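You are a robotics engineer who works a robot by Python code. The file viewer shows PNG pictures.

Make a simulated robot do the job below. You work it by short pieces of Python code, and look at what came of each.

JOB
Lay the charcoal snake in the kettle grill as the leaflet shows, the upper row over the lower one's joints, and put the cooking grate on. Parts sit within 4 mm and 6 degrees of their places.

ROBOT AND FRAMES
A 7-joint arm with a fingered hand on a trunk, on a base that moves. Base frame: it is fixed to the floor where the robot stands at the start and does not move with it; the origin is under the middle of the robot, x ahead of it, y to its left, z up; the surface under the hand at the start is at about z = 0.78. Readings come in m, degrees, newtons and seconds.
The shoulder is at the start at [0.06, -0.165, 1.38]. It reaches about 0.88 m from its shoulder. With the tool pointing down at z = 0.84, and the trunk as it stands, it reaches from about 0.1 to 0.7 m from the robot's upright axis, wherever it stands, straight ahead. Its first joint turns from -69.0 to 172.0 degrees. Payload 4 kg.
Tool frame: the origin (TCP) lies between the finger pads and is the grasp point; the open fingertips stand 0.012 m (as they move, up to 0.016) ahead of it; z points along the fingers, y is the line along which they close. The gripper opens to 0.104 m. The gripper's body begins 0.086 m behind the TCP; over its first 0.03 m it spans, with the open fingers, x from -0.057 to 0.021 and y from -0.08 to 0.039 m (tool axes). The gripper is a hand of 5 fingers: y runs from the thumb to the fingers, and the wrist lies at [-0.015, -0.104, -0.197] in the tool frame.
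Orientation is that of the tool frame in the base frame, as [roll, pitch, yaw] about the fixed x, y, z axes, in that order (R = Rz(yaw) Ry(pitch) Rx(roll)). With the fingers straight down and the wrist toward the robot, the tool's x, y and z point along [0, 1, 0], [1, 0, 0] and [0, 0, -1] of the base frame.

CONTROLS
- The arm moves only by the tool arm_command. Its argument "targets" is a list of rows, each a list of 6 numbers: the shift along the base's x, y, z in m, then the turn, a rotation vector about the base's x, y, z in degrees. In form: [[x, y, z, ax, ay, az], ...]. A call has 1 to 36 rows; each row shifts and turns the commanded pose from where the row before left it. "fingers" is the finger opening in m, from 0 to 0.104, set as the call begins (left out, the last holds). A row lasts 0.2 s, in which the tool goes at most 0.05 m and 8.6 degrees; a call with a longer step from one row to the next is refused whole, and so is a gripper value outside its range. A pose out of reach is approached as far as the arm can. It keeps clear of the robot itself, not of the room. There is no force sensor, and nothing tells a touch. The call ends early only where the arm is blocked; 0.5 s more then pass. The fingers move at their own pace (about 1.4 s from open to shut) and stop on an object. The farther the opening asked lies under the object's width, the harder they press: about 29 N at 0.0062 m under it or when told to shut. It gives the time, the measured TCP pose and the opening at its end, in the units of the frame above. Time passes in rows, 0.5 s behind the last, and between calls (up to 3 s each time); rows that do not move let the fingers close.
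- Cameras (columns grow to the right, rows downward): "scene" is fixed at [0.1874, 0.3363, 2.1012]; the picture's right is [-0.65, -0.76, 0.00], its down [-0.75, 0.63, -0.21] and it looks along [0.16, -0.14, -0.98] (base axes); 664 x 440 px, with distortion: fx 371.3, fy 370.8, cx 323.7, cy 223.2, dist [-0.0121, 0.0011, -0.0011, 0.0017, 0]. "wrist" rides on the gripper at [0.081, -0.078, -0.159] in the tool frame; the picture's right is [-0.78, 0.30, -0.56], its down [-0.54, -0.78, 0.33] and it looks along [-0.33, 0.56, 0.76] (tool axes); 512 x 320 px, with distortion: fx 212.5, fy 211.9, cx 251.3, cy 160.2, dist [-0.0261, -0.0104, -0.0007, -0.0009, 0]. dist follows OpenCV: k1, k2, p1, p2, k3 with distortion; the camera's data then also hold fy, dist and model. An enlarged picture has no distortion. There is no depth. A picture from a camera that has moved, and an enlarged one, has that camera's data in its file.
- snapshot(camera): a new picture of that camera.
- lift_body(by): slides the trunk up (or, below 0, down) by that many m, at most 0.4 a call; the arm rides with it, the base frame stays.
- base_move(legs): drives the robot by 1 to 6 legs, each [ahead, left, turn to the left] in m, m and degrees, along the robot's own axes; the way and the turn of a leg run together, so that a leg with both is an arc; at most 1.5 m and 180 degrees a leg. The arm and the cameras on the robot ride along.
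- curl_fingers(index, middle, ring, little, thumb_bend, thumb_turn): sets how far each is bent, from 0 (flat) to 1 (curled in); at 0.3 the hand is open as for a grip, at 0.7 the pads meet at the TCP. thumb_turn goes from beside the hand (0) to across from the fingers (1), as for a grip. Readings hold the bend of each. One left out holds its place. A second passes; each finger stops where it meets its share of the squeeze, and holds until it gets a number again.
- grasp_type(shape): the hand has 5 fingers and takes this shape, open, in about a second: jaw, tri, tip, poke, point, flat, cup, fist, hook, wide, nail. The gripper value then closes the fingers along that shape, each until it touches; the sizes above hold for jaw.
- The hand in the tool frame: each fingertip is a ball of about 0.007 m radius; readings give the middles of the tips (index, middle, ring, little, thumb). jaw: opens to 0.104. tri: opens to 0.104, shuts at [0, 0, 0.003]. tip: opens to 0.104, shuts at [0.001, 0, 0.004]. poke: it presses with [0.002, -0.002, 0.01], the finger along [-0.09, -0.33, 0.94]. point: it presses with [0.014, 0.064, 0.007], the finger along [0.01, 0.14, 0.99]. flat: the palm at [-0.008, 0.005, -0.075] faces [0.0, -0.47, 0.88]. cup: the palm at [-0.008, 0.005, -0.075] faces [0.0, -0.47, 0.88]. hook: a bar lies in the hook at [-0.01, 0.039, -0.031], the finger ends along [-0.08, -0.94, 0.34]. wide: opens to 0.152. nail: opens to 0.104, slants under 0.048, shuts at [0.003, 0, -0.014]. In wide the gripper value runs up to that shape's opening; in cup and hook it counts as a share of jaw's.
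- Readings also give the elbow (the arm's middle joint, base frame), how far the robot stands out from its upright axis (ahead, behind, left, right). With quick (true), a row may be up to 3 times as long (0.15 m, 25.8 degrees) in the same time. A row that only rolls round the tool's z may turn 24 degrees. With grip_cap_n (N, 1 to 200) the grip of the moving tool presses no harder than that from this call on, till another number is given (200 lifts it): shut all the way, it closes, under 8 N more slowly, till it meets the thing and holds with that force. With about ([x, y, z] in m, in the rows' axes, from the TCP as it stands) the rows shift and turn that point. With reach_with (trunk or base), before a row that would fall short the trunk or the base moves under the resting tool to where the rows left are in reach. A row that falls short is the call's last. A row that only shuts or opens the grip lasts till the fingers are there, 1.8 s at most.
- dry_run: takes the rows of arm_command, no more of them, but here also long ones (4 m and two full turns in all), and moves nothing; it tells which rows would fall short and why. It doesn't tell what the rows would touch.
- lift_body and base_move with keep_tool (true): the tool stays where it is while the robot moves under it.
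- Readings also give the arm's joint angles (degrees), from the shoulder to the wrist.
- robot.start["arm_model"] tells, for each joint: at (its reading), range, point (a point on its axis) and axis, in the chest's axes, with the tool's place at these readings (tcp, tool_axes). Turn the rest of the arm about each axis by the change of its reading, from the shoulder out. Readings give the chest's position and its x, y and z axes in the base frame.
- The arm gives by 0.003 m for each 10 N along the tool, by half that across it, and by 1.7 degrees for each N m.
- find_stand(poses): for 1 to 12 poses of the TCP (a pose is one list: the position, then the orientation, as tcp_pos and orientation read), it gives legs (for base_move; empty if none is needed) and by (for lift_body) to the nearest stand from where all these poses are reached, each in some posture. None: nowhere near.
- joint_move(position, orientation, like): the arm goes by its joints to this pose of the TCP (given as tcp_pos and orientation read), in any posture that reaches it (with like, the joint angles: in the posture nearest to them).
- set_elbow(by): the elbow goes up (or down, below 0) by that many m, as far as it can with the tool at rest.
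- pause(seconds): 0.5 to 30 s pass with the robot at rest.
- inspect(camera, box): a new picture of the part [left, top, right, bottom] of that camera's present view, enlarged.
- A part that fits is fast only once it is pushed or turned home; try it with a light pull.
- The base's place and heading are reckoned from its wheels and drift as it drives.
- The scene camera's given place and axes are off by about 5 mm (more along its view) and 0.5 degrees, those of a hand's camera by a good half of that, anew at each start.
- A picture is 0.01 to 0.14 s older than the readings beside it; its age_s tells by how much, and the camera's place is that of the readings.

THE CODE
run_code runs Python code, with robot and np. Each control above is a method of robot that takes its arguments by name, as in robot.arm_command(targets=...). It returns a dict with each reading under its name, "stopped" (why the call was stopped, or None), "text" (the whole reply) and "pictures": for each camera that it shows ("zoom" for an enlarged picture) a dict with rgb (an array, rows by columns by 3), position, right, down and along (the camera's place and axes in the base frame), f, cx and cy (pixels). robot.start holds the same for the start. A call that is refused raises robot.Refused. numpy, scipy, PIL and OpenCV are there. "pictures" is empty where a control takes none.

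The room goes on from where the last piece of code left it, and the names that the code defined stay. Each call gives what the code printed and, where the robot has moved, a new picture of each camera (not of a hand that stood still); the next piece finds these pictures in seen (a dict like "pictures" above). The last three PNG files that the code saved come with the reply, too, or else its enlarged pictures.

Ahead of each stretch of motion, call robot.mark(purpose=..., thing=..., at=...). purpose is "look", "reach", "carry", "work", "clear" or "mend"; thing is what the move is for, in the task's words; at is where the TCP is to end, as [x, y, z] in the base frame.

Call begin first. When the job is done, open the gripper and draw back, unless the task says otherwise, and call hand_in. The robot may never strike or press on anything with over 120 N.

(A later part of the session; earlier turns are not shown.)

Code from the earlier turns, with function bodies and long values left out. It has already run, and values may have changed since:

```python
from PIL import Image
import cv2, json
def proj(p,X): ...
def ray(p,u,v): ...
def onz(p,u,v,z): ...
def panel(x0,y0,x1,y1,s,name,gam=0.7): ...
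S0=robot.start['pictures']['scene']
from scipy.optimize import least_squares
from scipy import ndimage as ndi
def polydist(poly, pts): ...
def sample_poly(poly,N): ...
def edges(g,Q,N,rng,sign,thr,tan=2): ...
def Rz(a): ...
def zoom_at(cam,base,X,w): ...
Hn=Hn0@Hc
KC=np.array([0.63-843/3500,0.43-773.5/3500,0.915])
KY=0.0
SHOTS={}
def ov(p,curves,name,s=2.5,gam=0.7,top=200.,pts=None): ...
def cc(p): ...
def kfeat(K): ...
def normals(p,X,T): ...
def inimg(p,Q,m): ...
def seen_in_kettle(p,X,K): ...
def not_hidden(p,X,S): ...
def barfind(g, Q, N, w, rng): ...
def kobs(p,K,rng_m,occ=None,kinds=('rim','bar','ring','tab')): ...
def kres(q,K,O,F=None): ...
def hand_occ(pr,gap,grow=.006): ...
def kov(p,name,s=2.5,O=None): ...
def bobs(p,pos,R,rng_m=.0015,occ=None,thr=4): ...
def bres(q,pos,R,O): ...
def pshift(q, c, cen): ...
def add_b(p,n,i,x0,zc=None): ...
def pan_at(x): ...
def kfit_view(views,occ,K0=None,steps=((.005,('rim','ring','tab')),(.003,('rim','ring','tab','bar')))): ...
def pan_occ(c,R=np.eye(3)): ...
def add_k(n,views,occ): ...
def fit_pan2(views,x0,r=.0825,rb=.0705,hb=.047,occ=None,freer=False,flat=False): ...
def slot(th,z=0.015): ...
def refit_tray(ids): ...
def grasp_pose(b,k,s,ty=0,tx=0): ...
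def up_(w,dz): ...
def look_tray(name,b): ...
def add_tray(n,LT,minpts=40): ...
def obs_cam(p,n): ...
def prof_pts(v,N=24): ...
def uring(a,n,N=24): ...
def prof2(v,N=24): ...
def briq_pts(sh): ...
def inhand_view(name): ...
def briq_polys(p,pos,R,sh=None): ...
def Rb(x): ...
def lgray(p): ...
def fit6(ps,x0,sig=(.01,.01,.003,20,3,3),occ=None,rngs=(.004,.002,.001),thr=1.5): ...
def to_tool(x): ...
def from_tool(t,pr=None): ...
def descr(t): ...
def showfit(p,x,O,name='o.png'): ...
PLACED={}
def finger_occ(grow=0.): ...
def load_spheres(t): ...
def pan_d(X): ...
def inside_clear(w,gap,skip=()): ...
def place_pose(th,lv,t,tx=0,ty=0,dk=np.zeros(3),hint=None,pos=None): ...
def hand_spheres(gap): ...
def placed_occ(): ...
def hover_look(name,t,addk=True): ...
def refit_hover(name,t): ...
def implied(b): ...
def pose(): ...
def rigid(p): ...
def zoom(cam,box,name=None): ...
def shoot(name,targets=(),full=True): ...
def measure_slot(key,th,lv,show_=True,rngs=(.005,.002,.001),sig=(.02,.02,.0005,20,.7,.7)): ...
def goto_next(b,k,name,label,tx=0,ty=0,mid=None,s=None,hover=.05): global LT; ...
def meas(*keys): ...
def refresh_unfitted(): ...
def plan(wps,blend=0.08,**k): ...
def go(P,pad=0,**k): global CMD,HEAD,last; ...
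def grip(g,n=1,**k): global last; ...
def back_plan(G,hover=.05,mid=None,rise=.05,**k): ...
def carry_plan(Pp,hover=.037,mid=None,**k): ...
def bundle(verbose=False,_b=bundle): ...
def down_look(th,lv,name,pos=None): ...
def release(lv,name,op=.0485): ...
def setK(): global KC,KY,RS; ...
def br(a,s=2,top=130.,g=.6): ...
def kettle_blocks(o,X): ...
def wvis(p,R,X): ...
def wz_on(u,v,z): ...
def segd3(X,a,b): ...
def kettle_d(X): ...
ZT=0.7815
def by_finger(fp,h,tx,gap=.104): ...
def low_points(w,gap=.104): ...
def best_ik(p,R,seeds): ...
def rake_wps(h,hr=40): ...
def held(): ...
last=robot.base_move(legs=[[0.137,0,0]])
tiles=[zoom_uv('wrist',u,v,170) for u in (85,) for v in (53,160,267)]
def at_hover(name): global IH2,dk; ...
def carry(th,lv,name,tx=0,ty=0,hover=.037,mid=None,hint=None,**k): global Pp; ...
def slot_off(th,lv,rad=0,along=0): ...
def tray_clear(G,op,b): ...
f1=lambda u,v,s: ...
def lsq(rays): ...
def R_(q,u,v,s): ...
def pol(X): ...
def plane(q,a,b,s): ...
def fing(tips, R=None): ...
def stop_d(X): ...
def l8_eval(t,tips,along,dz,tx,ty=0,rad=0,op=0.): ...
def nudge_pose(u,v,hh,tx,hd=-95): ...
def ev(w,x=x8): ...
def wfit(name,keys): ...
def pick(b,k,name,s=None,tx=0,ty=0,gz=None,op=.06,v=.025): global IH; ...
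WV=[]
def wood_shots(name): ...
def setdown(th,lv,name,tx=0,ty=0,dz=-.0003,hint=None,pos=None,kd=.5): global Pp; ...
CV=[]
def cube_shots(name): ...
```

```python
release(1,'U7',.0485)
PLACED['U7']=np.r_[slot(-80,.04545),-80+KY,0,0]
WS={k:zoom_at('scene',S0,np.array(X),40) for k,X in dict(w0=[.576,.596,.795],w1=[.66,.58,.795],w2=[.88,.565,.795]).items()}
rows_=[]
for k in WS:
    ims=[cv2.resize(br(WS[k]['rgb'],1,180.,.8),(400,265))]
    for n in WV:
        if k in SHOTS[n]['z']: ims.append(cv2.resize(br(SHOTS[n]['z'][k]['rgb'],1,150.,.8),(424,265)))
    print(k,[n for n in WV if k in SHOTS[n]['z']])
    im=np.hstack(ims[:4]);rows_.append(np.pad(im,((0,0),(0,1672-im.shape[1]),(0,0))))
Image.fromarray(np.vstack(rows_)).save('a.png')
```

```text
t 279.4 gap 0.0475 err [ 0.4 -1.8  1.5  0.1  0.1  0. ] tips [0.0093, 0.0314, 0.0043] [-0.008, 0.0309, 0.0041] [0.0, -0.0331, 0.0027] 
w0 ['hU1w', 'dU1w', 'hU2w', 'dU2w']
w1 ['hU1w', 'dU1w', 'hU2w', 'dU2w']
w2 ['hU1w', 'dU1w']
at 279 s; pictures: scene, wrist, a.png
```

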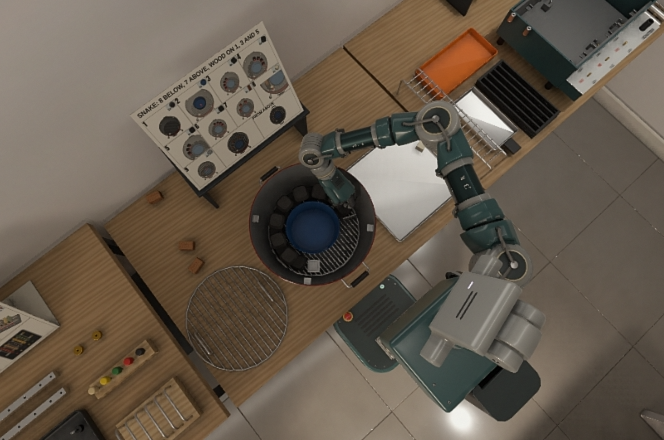

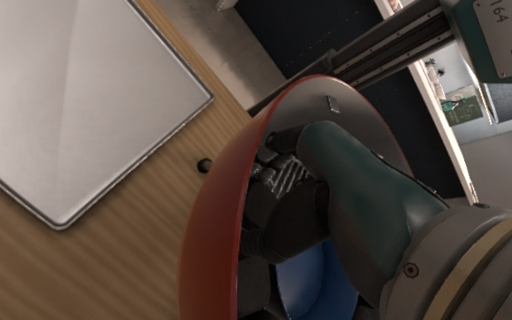

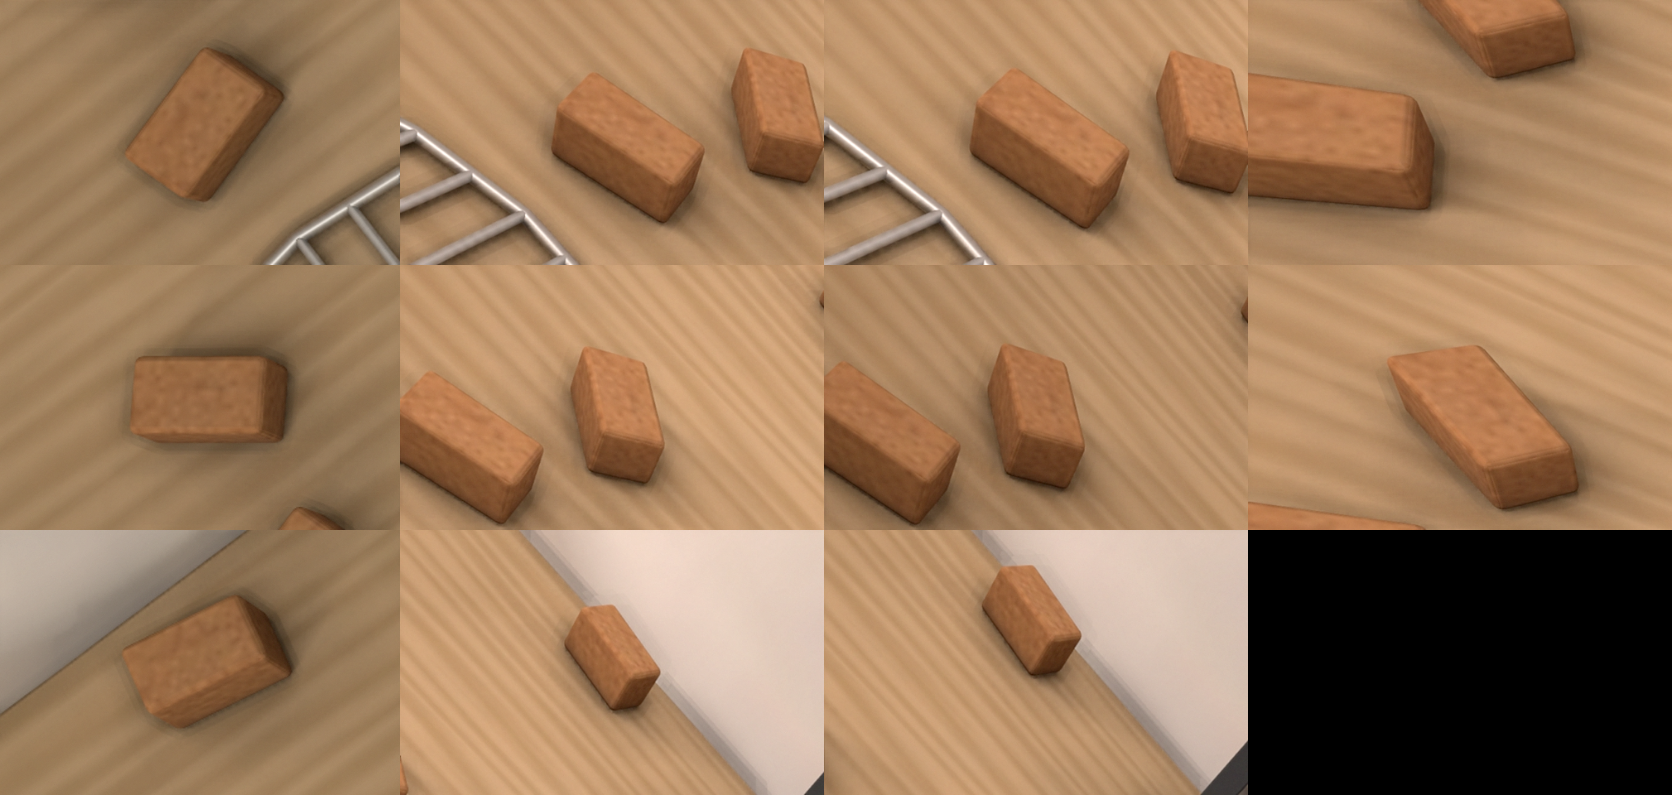

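```python
_dirs=np.array([[np.cos(a)*np.cos(e),np.sin(a)*np.cos(e),np.sin(e)] for e in np.radians([0,30,60,90]) for a in np.radians([0,30,60,90])])
def box_pts(D,r=.0025):
    h=np.array(D)/2-r
    return np.vstack([(h+_dirs*r)*[sx,sy,sz] for sx in (1,-1) for sy in (1,-1) for sz in (1,-1)])
def box_sil(q,pos,R,D,r=.0025): return proj(q,box_pts(D,r)@R.T+pos)
def woodmap(p):
    if '_wm' not in p:
        a=ndi.gaussian_filter(p['rgb'].astype(float),(1,1,0))+2;p['_wm']=-np.log(a[...,0]/a[...,1])*150
    return p['_wm']
def xobs(p,pos,R,D,rng_m,occ=None,thr=1.2,mp=woodmap,r=.0025,sign=1):
    q=cc(p);sc=q['f']/((pos-q['position'])@q['along']);Q,N=sample_poly(box_sil(q,pos,R,D,r),90);e,ok,_=edges(mp(p),Q,N,max(2.5,rng_m*sc),sign,thr)
    if occ is not None:
        X=np.array([q['position']+ray(q,*u)*np.linalg.norm(pos-q['position']) for u in Q]);ok&=not_hidden(q,X,occ)
    return e[ok],sc
def xres(q,pos,R,D,O,r=.0025): return polydist(box_sil(q,pos,R,D,r),O[0])/O[1]*1e3 if len(O[0]) else np.zeros(0)
def blob(p):
    m=woodmap(p)<-150*np.log(1.42);l,n=ndi.label(ndi.binary_opening(m,iterations=3));c=np.array(m.shape)/2
    best=min(range(1,n+1),key=lambda i:np.linalg.norm(np.array(ndi.center_of_mass(l==i))-c));v,u=np.nonzero(l==best);return u,v
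WD=np.array([.05,.03,.028]);WP={}
for k,z in WS.items():
    u,v=blob(z);q=cc(z);X=np.array([onz(q,a,b,.796) for a,b in zip(u[::50],v[::50])]);c=X.mean(0);w_,V=np.linalg.eigh(np.cov(X[:,:2].T));WP[k]=np.r_[c[:2],np.degrees(np.arctan2(V[1,1],V[0,1]))];print(k,WP[k])
views=[(k,WS[k]) for k in WS]+[(k,SHOTS[n]['z'][k]) for n in WV for k in WS if k in SHOTS[n]['z']]
ks=list(WS);v=np.r_[np.concatenate([WP[k] for k in ks]),WD,ZT,.0025]
def up_w(v,k): i=ks.index(k)*3;return np.r_[v[i:i+2],v[12]+v[11]/2],Rz(v[i+2]),v[9:12]
for rng in (.008,.005,.003,.0015):
    OO=[xobs(p,*up_w(v,k),rng,r=v[13]) for k,p in views];qs=[cc(p) for k,p in views]
    s=least_squares(lambda v:np.concatenate([xres(q,*up_w(v,k),O,v[13]) for (k,p),q,O in zip(views,qs,OO)]),v,loss='cauchy',f_scale=rng*200,x_scale=[1e-3,1e-3,1]*3+[1e-3]*5);v=s.x
    print(np.round(v,4),np.median(np.abs(s.fun)))
WD=v[9:12].copy();WR=v[13];WZ=v[12]+v[11]/2
for k in ks: WP[k]=v[ks.index(k)*3:ks.index(k)*3+3].copy()
ims=[cv2.resize(ov(q,[box_sil(q,*up_w(v,k),v[13])],'o.png',1,.8,170.,O[0]),(424,270)) for (k,p),q,O in zip(views,qs,OO)]
ims+=[ims[0]*0]*(-len(ims)%4);Image.fromarray(np.vstack([np.hstack(ims[i:i+4]) for i in range(0,len(ims),4)])).save('o.png')
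```

```text
w0 [  0.5769   0.5909 101.9521]
w1 [ 0.6558  0.5752 47.2068]
w2 [ 0.876   0.5617 68.2901]
[  0.5768   0.5911 105.7254   0.6555   0.5756  50.0363   0.876    0.5623  78.1384   0.0501   0.0301   0.0283   0.7815   0.0033] 0.26276589494754715
[  0.5767   0.591  105.7273   0.6555   0.5755  50.087    0.876    0.5623  78.2032   0.0502   0.0302   0.0286   0.7814   0.0036] 0.2400160272193968
[  0.5767   0.5909 105.7246   0.6554   0.5754  50.0832   0.876    0.5622  78.174    0.0501   0.0302   0.0285   0.7815   0.0035] 0.23107846819576985
[  0.5767   0.5908 105.7361   0.6553   0.5754  50.0745   0.8761   0.5621  78.1269   0.0501   0.0301   0.0284   0.7817   0.0034] 0.22403176624135057
at 279 s; pictures: o.png
```

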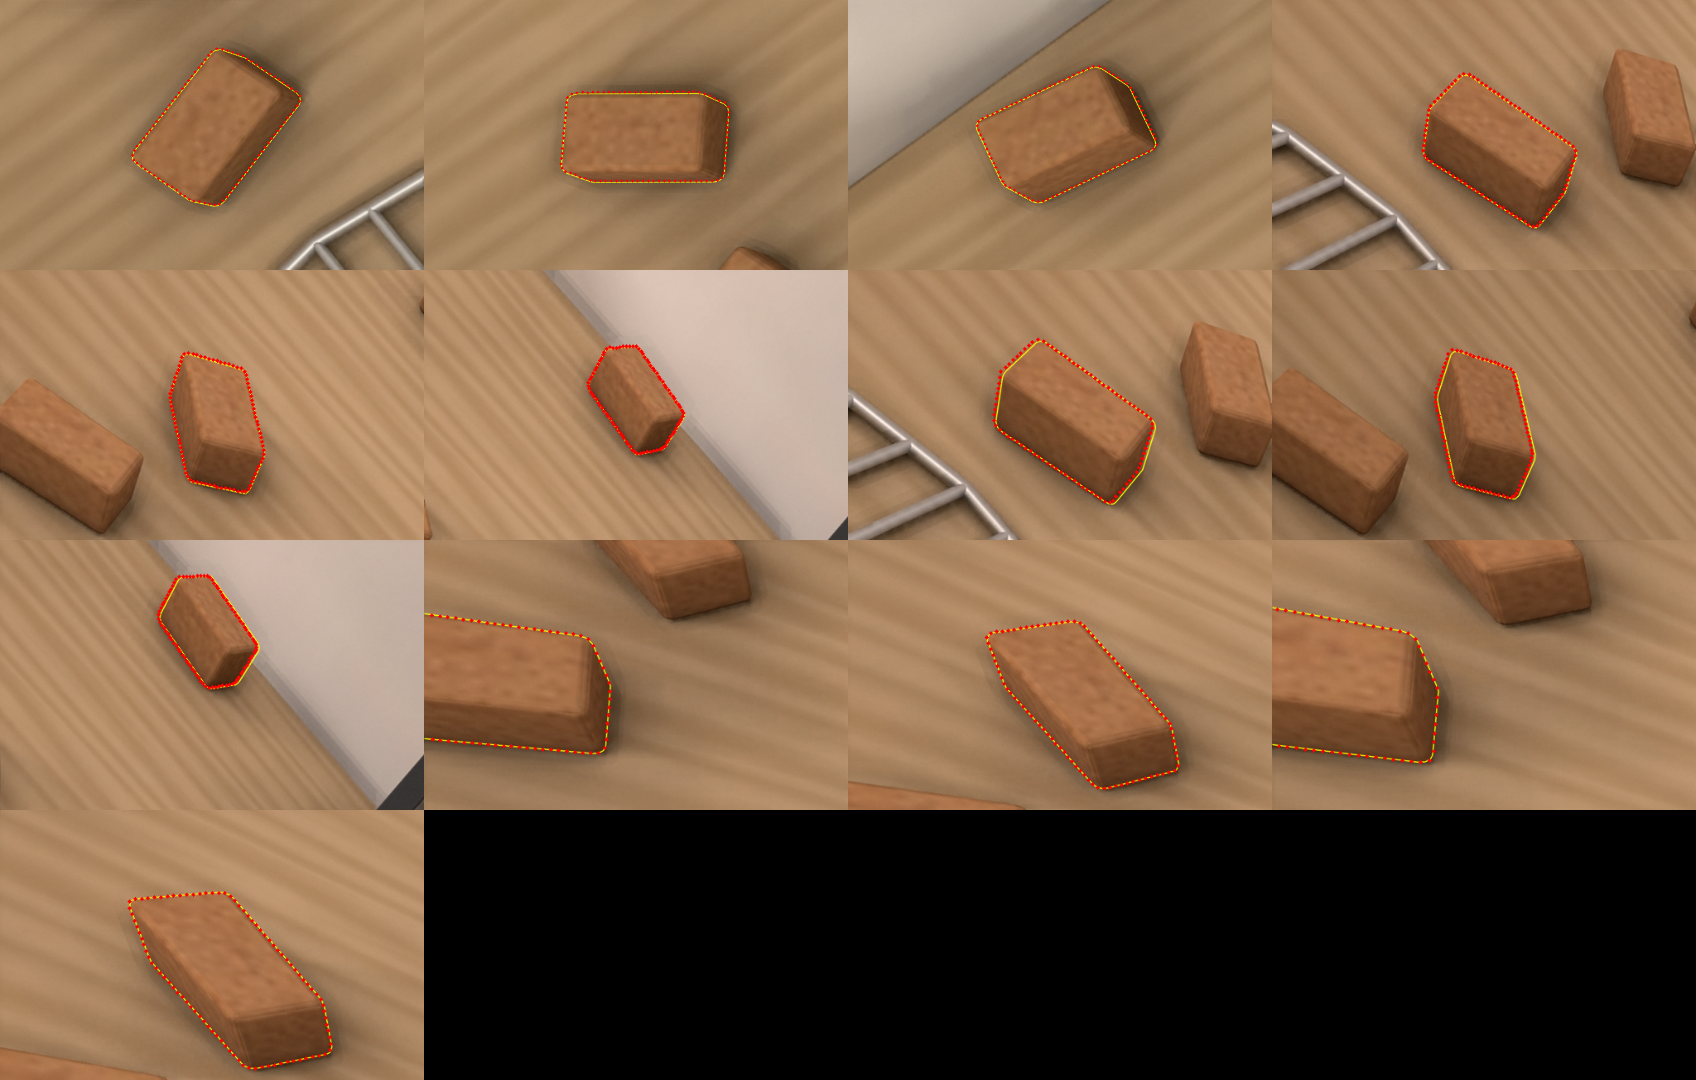

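```python
try:
    im=panel(0,0,1000,750,1.6,'a.png');print(im.shape)
except Exception as e: print('err',e,type(tiles),len(tiles))
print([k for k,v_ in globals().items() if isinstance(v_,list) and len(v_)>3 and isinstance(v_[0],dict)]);print(Hn)
```

```text
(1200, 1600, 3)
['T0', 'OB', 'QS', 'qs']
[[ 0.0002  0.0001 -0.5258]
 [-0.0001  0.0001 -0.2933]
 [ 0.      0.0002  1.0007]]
at 279 s; pictures: a.png
```

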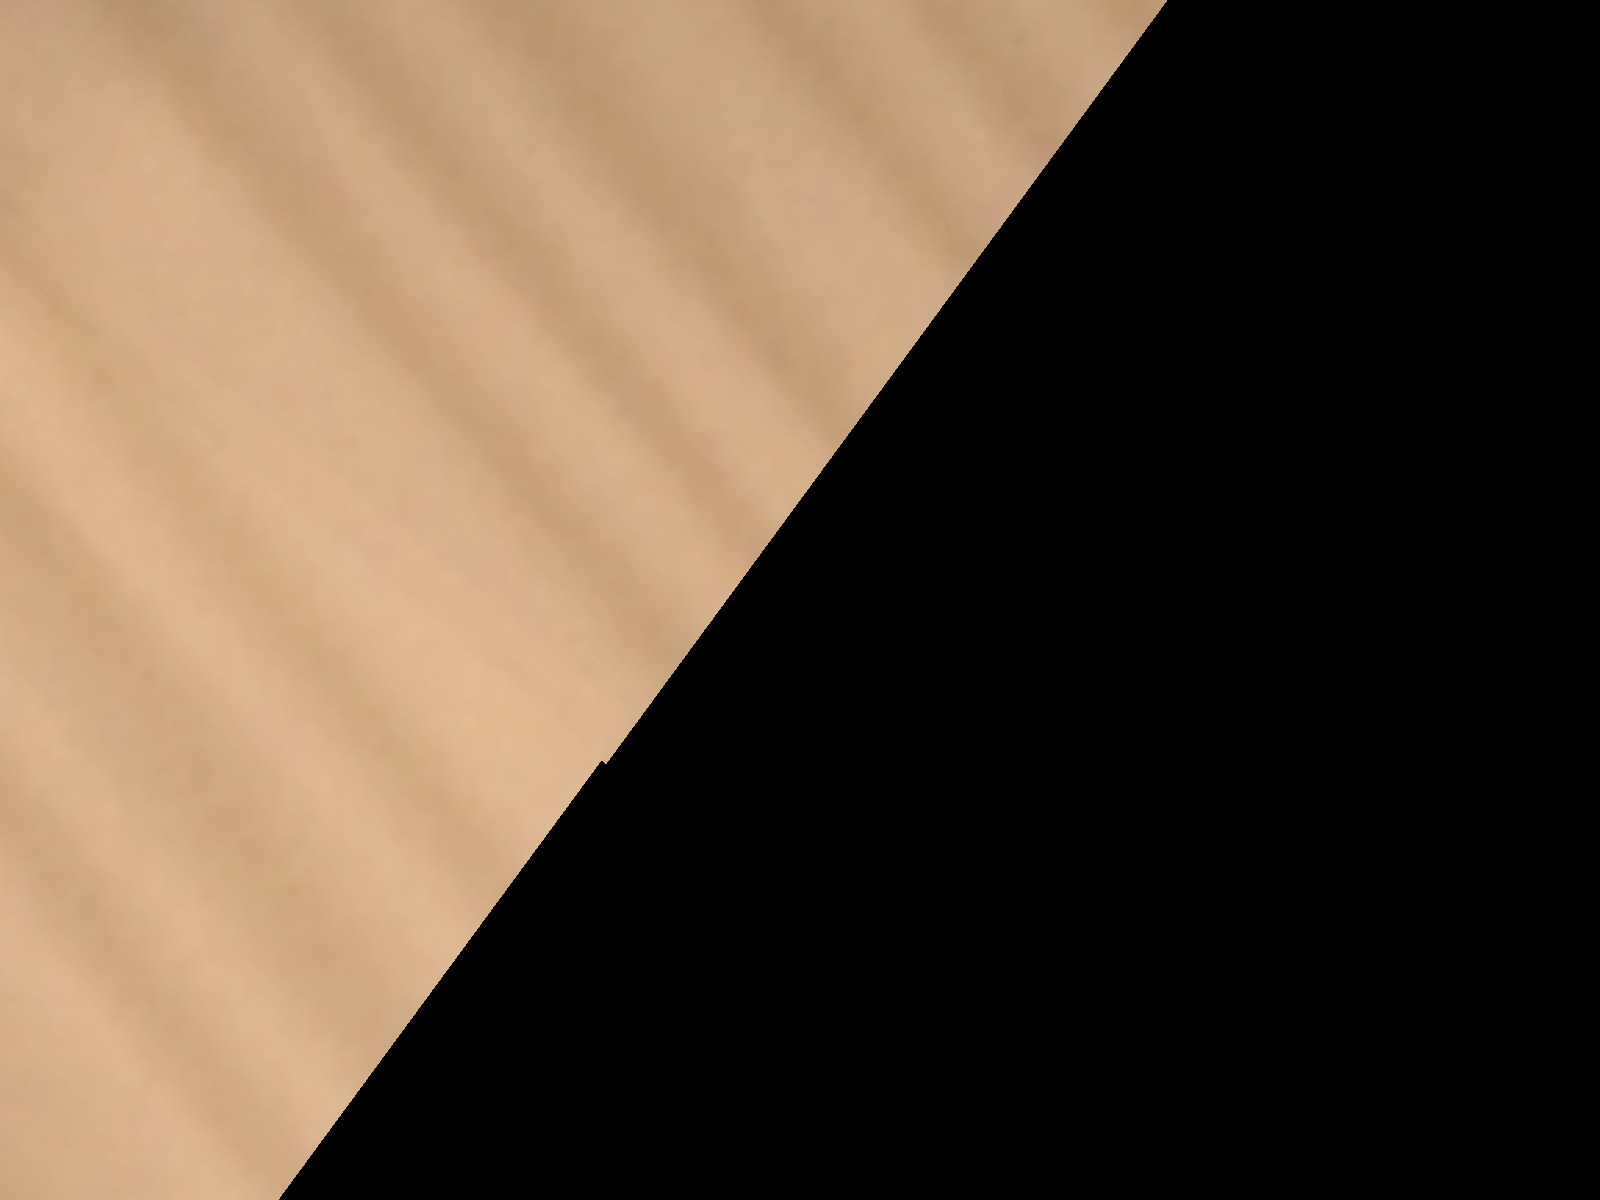

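```python
tiles=[zoom('scene',[u,v,u+84,v+56]) for u in (125,185,245) for v in (15,60,105,150)]
im=panel(0,0,1800,1300,.95,'a.png');print(im.shape)
```

```text
(1235, 1710, 3)
at 279 s; pictures: a.png
```

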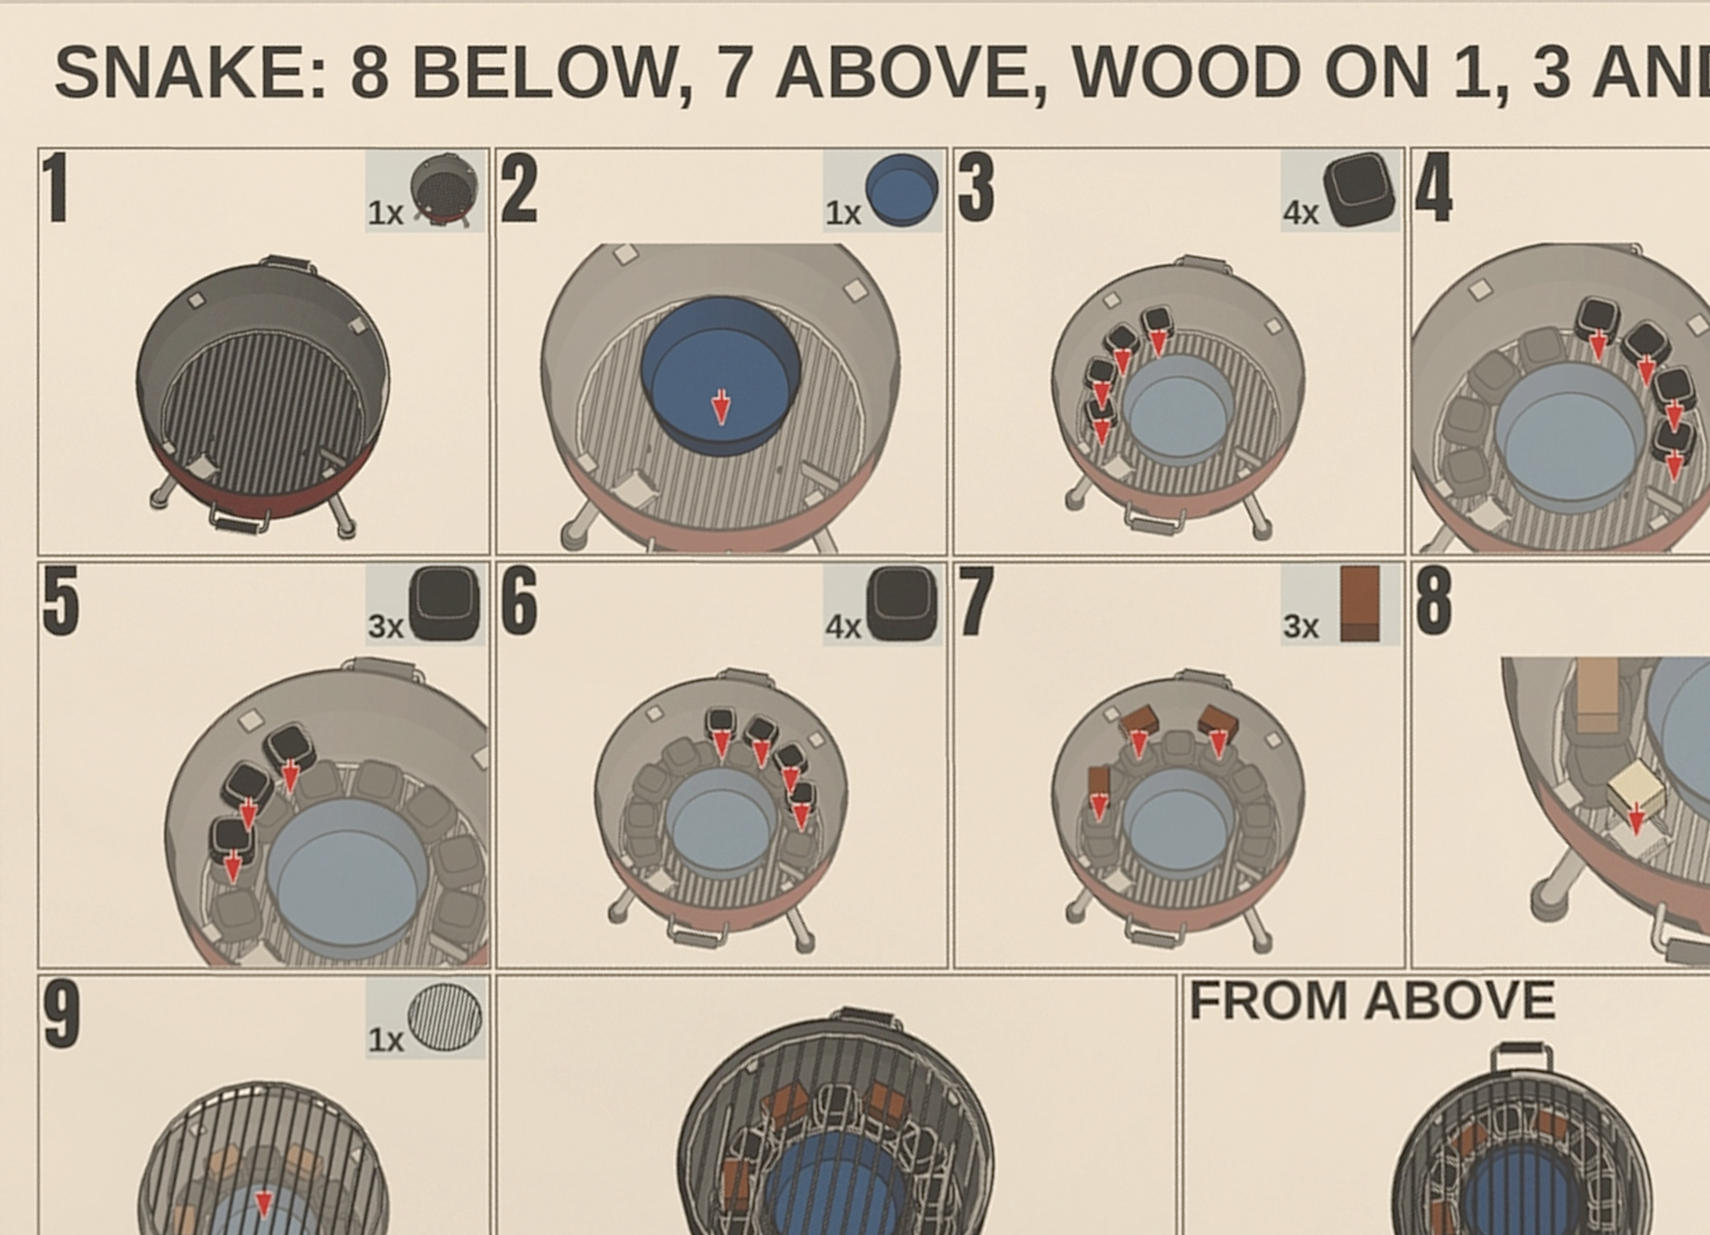

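```python
im=panel(0,1000,2000,1480,.9,'a.png')
im=panel(1480,580,1980,1030,2,'b.png')
CS=zoom_at('scene',S0,np.array([.40,-.31,.795]),40)
ims=[cv2.resize(br(CS['rgb'],1,200.,.8),(424,265))]+[cv2.resize(br(SHOTS[n]['z']['c']['rgb'],1,170.,.8),(424,265)) for n in CV if 'c' in SHOTS[n]['z']]
ims+=[cv2.resize(br(SHOTS[n]['z']['cup']['rgb'],1,130.,.7),(424,265)) for n in WV[:2]]
CU=zoom_at('scene',S0,KC+Rz(140)@[.116,0,.005],40);ims.append(cv2.resize(br(CU['rgb'],1,170.,.8),(424,265)))
ims+=[ims[0]*0]*(-len(ims)%4);Image.fromarray(np.vstack([np.hstack(ims[i:i+4]) for i in range(0,len(ims),4)])).save('o.png')
```

```text
at 279 s; pictures: a.png, b.png, o.png
```

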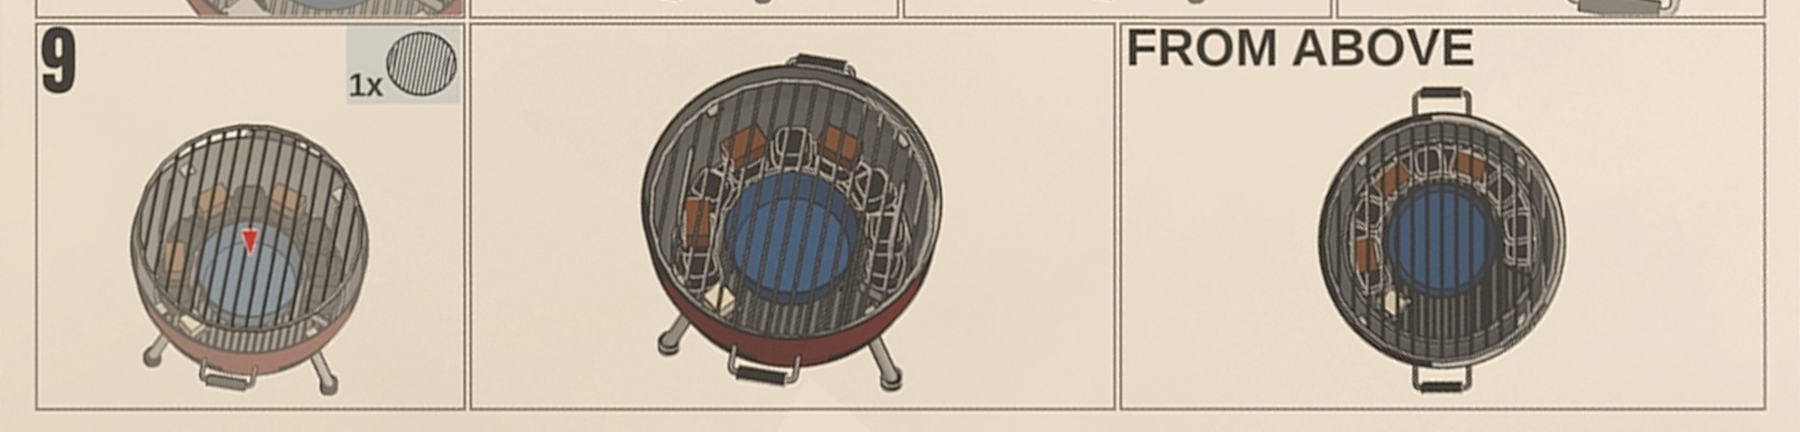

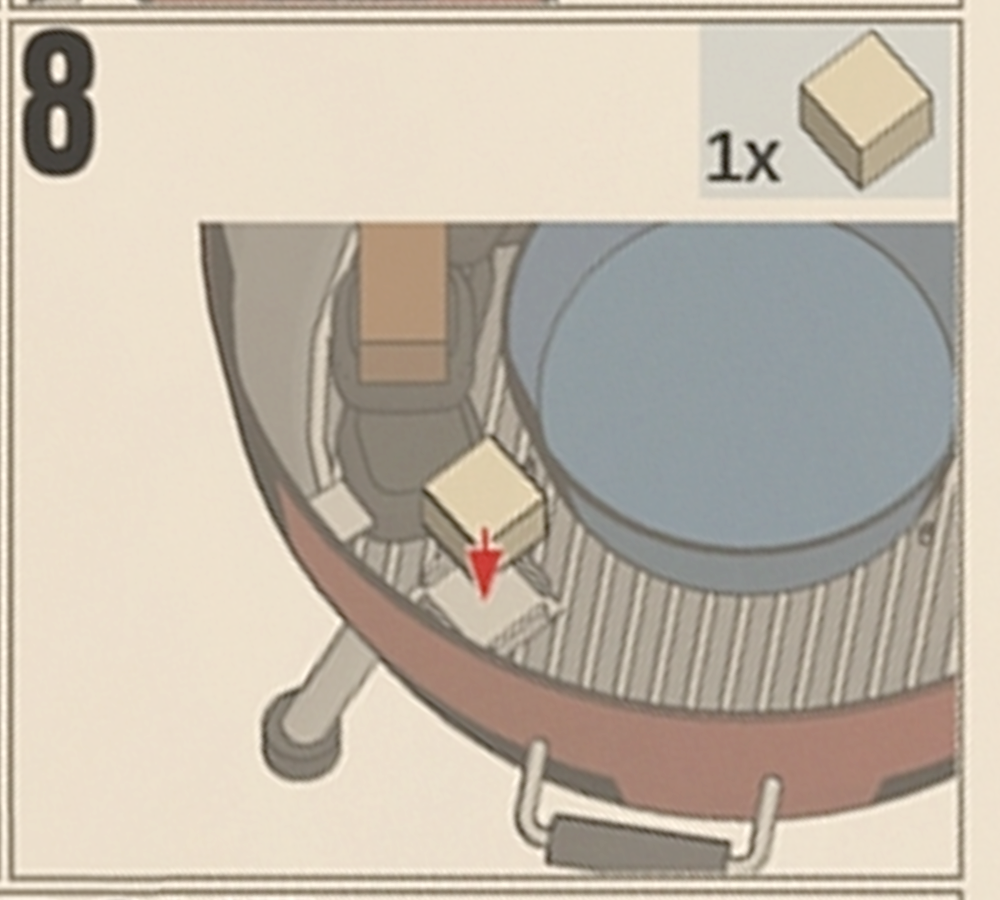

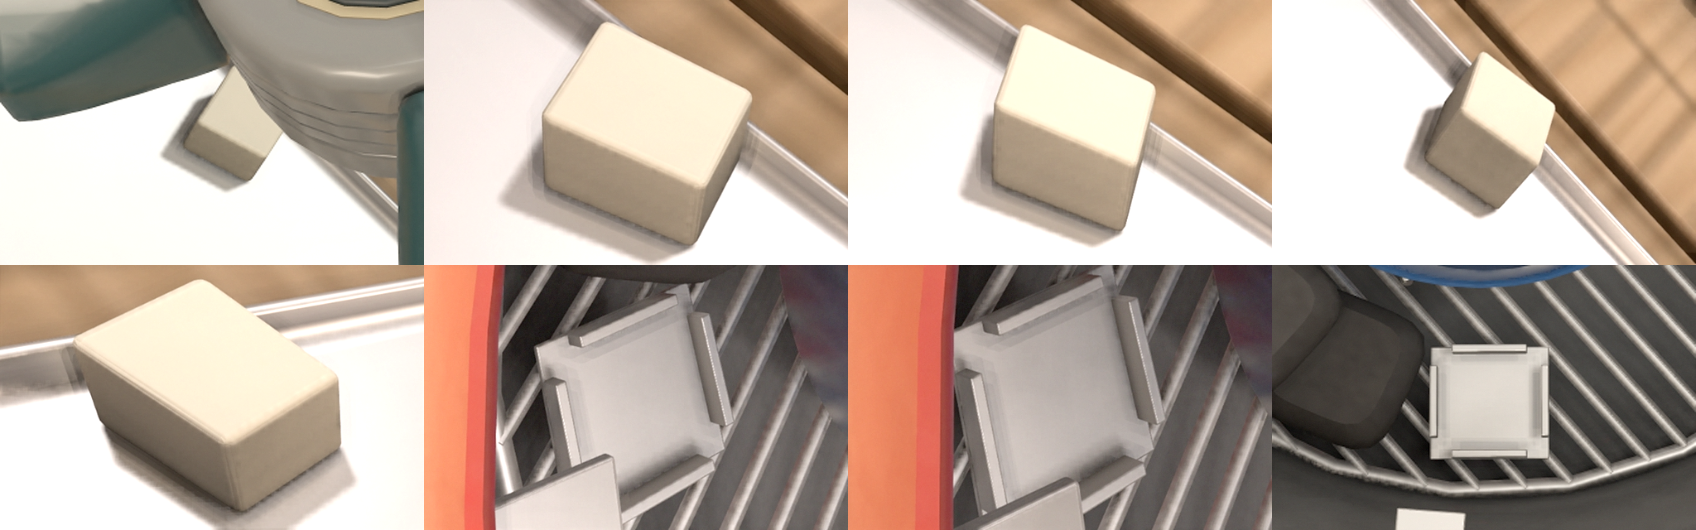

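```python
zb=zoom('scene',[300,230,580,416]);Image.fromarray(br(zb['rgb'],2,200.,.6)).save('a.png')
Image.fromarray(br(SHOTS['hL7']['base']['rgb'],2,150.,.6)).save('b.png') if 'rgb' in SHOTS['hL7']['base'] else print(SHOTS['hL7']['base'].keys())
zw=zoom('wrist',[256,0,512,160]);Image.fromarray(br(zw['rgb'],2,150.,.6)).save('b.png')
print(last['text'][-520:])
zl=zoom('scene',[130,300,330,433]);Image.fromarray(br(zl['rgb'],1.6,200.,.6)).save('o.png')
```

```text
.0043], [-0.008, 0.0309, 0.0041], [-0.0249, -0.0056, -0.0634], [-0.037, -0.0068, -0.0691], [0.0, -0.0331, 0.0027]]
joint angles: [89.8, 25.6, -114.6, 80.1, -58.1, 91.4, 34.2]
elbow: [0.3212, -0.1216, 1.2984]
joints allow a turn about the tool's z of: [130.0, -210.0]
trunk travel left (down, up): [-0.801, 0.109]
robot x, y, heading: [-0.0511, 0.1736, 0.0]
stands out: [0.631, 0.24, 0.24, 0.377]
chest position: [-0.0485, 0.1713, 1.3067]
chest axes: [[1.0, 0.001, -0.0031], [-0.001, 1.0, 0.0019], [0.0031, -0.0019, 1.0]]
at 279 s; pictures: a.png, b.png, o.png
```

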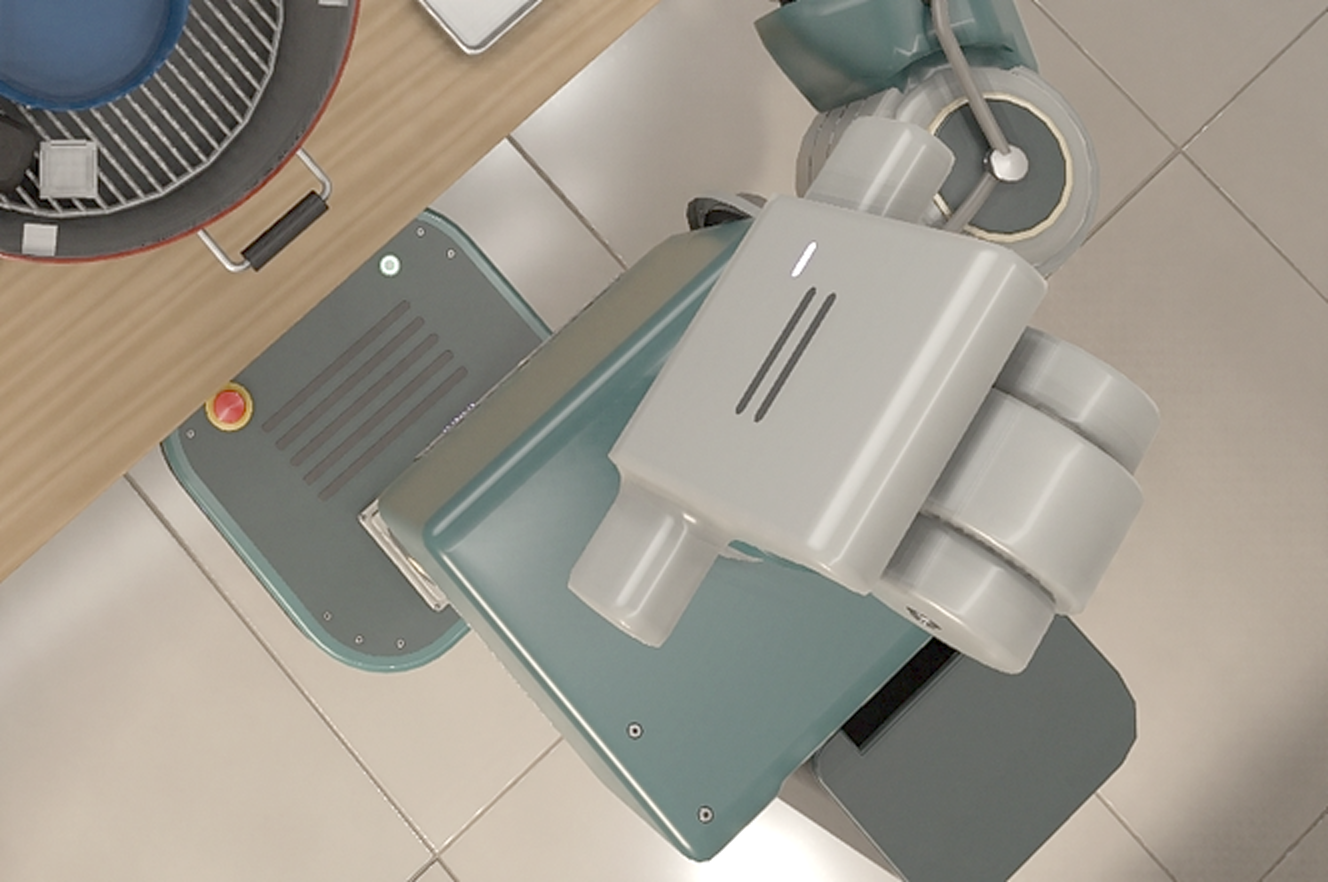

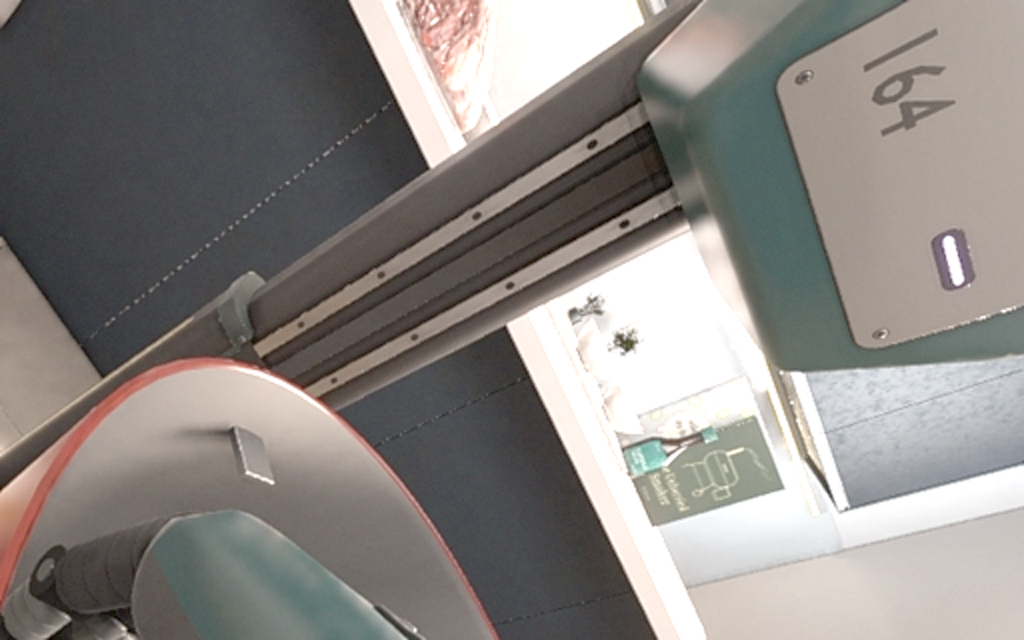

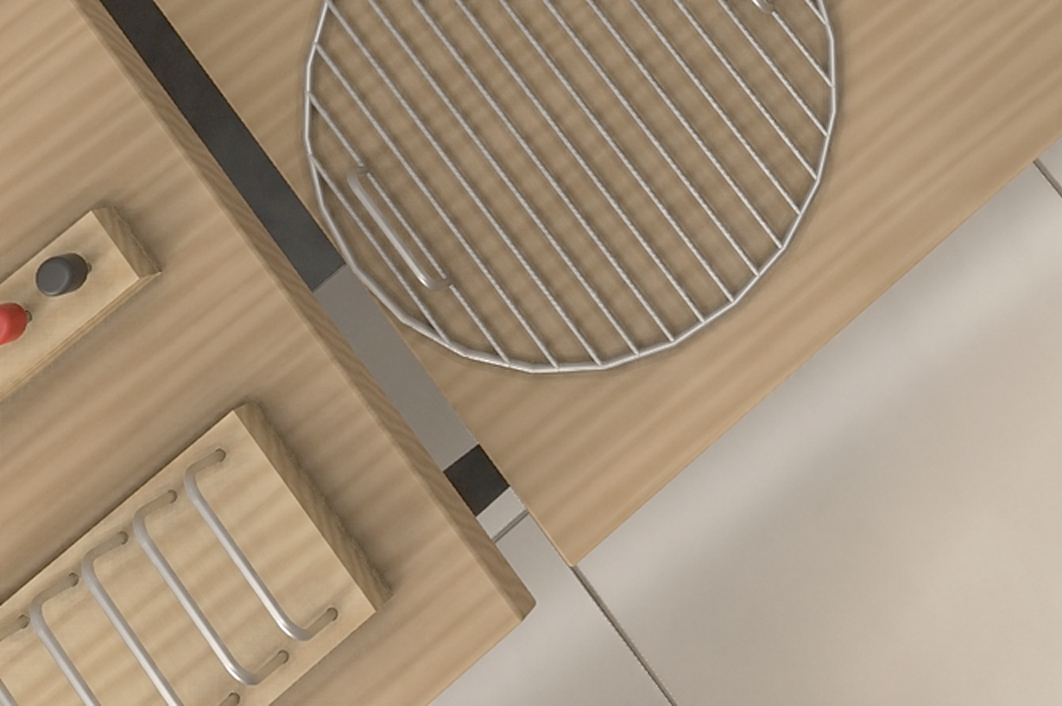

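```python
qb,qw,ql=cc(zb),cc(zw),cc(zl);ch=np.array(last['chest position'])
X,e=lsq([R_(qb,380,508,2),R_(qw,778,368,2)]);print('torso front bottom left rel chest',X-ch,e)
print('front bottom right',onz(qw,*f1(640,78,2),X[2])-ch)
o,d=R_(qb,428,540,2)
for z in (0,.05,.1): print('top left',z,onz(qb,*f1(428,540,2),ch[2]+z)-ch,onz(qb,*f1(700,855,2),ch[2]+z)-ch)
print('table corner',onz(ql,*f1(572,566,1.6),ZT),onz(ql,*f1(1062,143,1.6),ZT),onz(ql,*f1(135,0,1.6),ZT))
for z in (.83,.88,.93): print('next table corner',z,onz(ql,*f1(522,618,1.6),z),onz(ql,*f1(95,0,1.6),z))
for z in (.2,.3): print('base',z,[np.round(onz(qb,*f1(*uv,2),z)[:2]-[-.0511,.1736],3) for uv in ((163,440),(430,208),(325,650),(400,670),(550,335))])
```

```text
torso front bottom left rel chest [ 0.086   0.0998 -0.1456] [np.float64(13.49), np.float64(13.49)]
front bottom right [-0.0265 -0.0513 -0.1456]
top left 0 [0.0926 0.1127 0.    ] [-0.0719  0.1104  0.    ]
top left 0.05 [0.1021 0.1159 0.05  ] [-0.0519  0.1137  0.05  ]
top left 0.1 [0.1115 0.119  0.1   ] [-0.032  0.117  0.1  ]
table corner [0.1197 0.7656 0.7815] [0.1168 0.367  0.7815] [0.5818 0.7775 0.7815]
next table corner 0.83 [0.1188 0.7898 0.83  ] [0.5838 0.7805 0.83  ]
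next table corner 0.88 [0.1217 0.7717 0.88  ] [0.5682 0.7627 0.88  ]
next table corner 0.93 [0.1246 0.7535 0.93  ] [0.5526 0.7449 0.93  ]
base 0.2 [array([0.139, 0.186]), array([ 0.138, -0.191]), array([-0.125,  0.194]), array([-0.189,  0.148]), array([-0.043, -0.198])]
base 0.3 [array([0.145, 0.184]), array([ 0.143, -0.172]), array([-0.106,  0.192]), array([-0.166,  0.148]), array([-0.028, -0.179])]
at 279 s; pictures: none, as the robot has not moved
```

```python
def cubemap(p):
    if '_cm' not in p:
        a=ndi.gaussian_filter(p['rgb'].astype(float),(1,1,0))+2;p['_cm']=np.log(a[...,1]/a[...,2])*200+np.log(a[...,1]/a[...,0])*200
    return p['_cm']
cv_=[SHOTS[n]['z']['c'] for n in CV if 'c' in SHOTS[n]['z']]
q=cc(cv_[0]);s_=424/512
top=[onz(q,(u-424)/s_,v_/s_,.808) for u,v_ in ((605,24),(750,95),(700,187),(545,115))];print(np.round(top,4));c=np.mean(top,0);d=top[1]-top[0]
v=np.r_[c[:2],np.degrees(np.arctan2(d[1],d[0])),.03,.03,.022,.785,.0015]
upc=lambda v:(np.r_[v[:2],v[6]+v[5]/2],Rz(v[2]),v[3:6])
for rng in (.005,.003,.002,.001):
    OO=[xobs(p,*upc(v),rng,mp=cubemap,r=v[7],sign=-1,thr=.8) for p in cv_];qs=[cc(p) for p in cv_]
    s=least_squares(lambda v:np.concatenate([xres(q,*upc(v),O,v[7]) for q,O in zip(qs,OO)]),v,loss='cauchy',f_scale=rng*200,x_scale=[1e-3,1e-3,1]+[1e-3]*5);v=s.x
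    print(np.round(v,4),np.median(np.abs(s.fun)),len(s.fun))
CUBE=v.copy()
ims=[cv2.resize(ov(q,[box_sil(q,*upc(v),v[7])],'o.png',1,.9,230.,O[0]),(424,270)) for q,O in zip(qs,OO)];Image.fromarray(np.hstack(ims)).save('o.png')
Image.fromarray(br(CU['rgb'],1.5,170.,.8)).save('a.png');Image.fromarray(br(SHOTS['hU1w']['z']['cup']['rgb'],2,130.,.7)).save('b.png')
```

```text
[[ 0.4185 -0.3213  0.808 ]
 [ 0.3911 -0.3302  0.808 ]
 [ 0.3824 -0.3027  0.808 ]
 [ 0.4099 -0.2947  0.808 ]]
[   0.3998   -0.3118 -162.2485    0.0299    0.0311    0.0269    0.7857    0.0028] 0.29162165598205625 321
[   0.3999   -0.3121 -162.6233    0.0298    0.0319    0.0281    0.7853    0.0034] 0.3211042552964882 326
[   0.3999   -0.3121 -162.6411    0.0298    0.0318    0.0282    0.7854    0.0034] 0.3001069121961318 314
[   0.3998   -0.3121 -162.3486    0.0298    0.0316    0.0279    0.7854    0.0033] 0.2171902121649495 294
at 279 s; pictures: o.png, a.png, b.png
```

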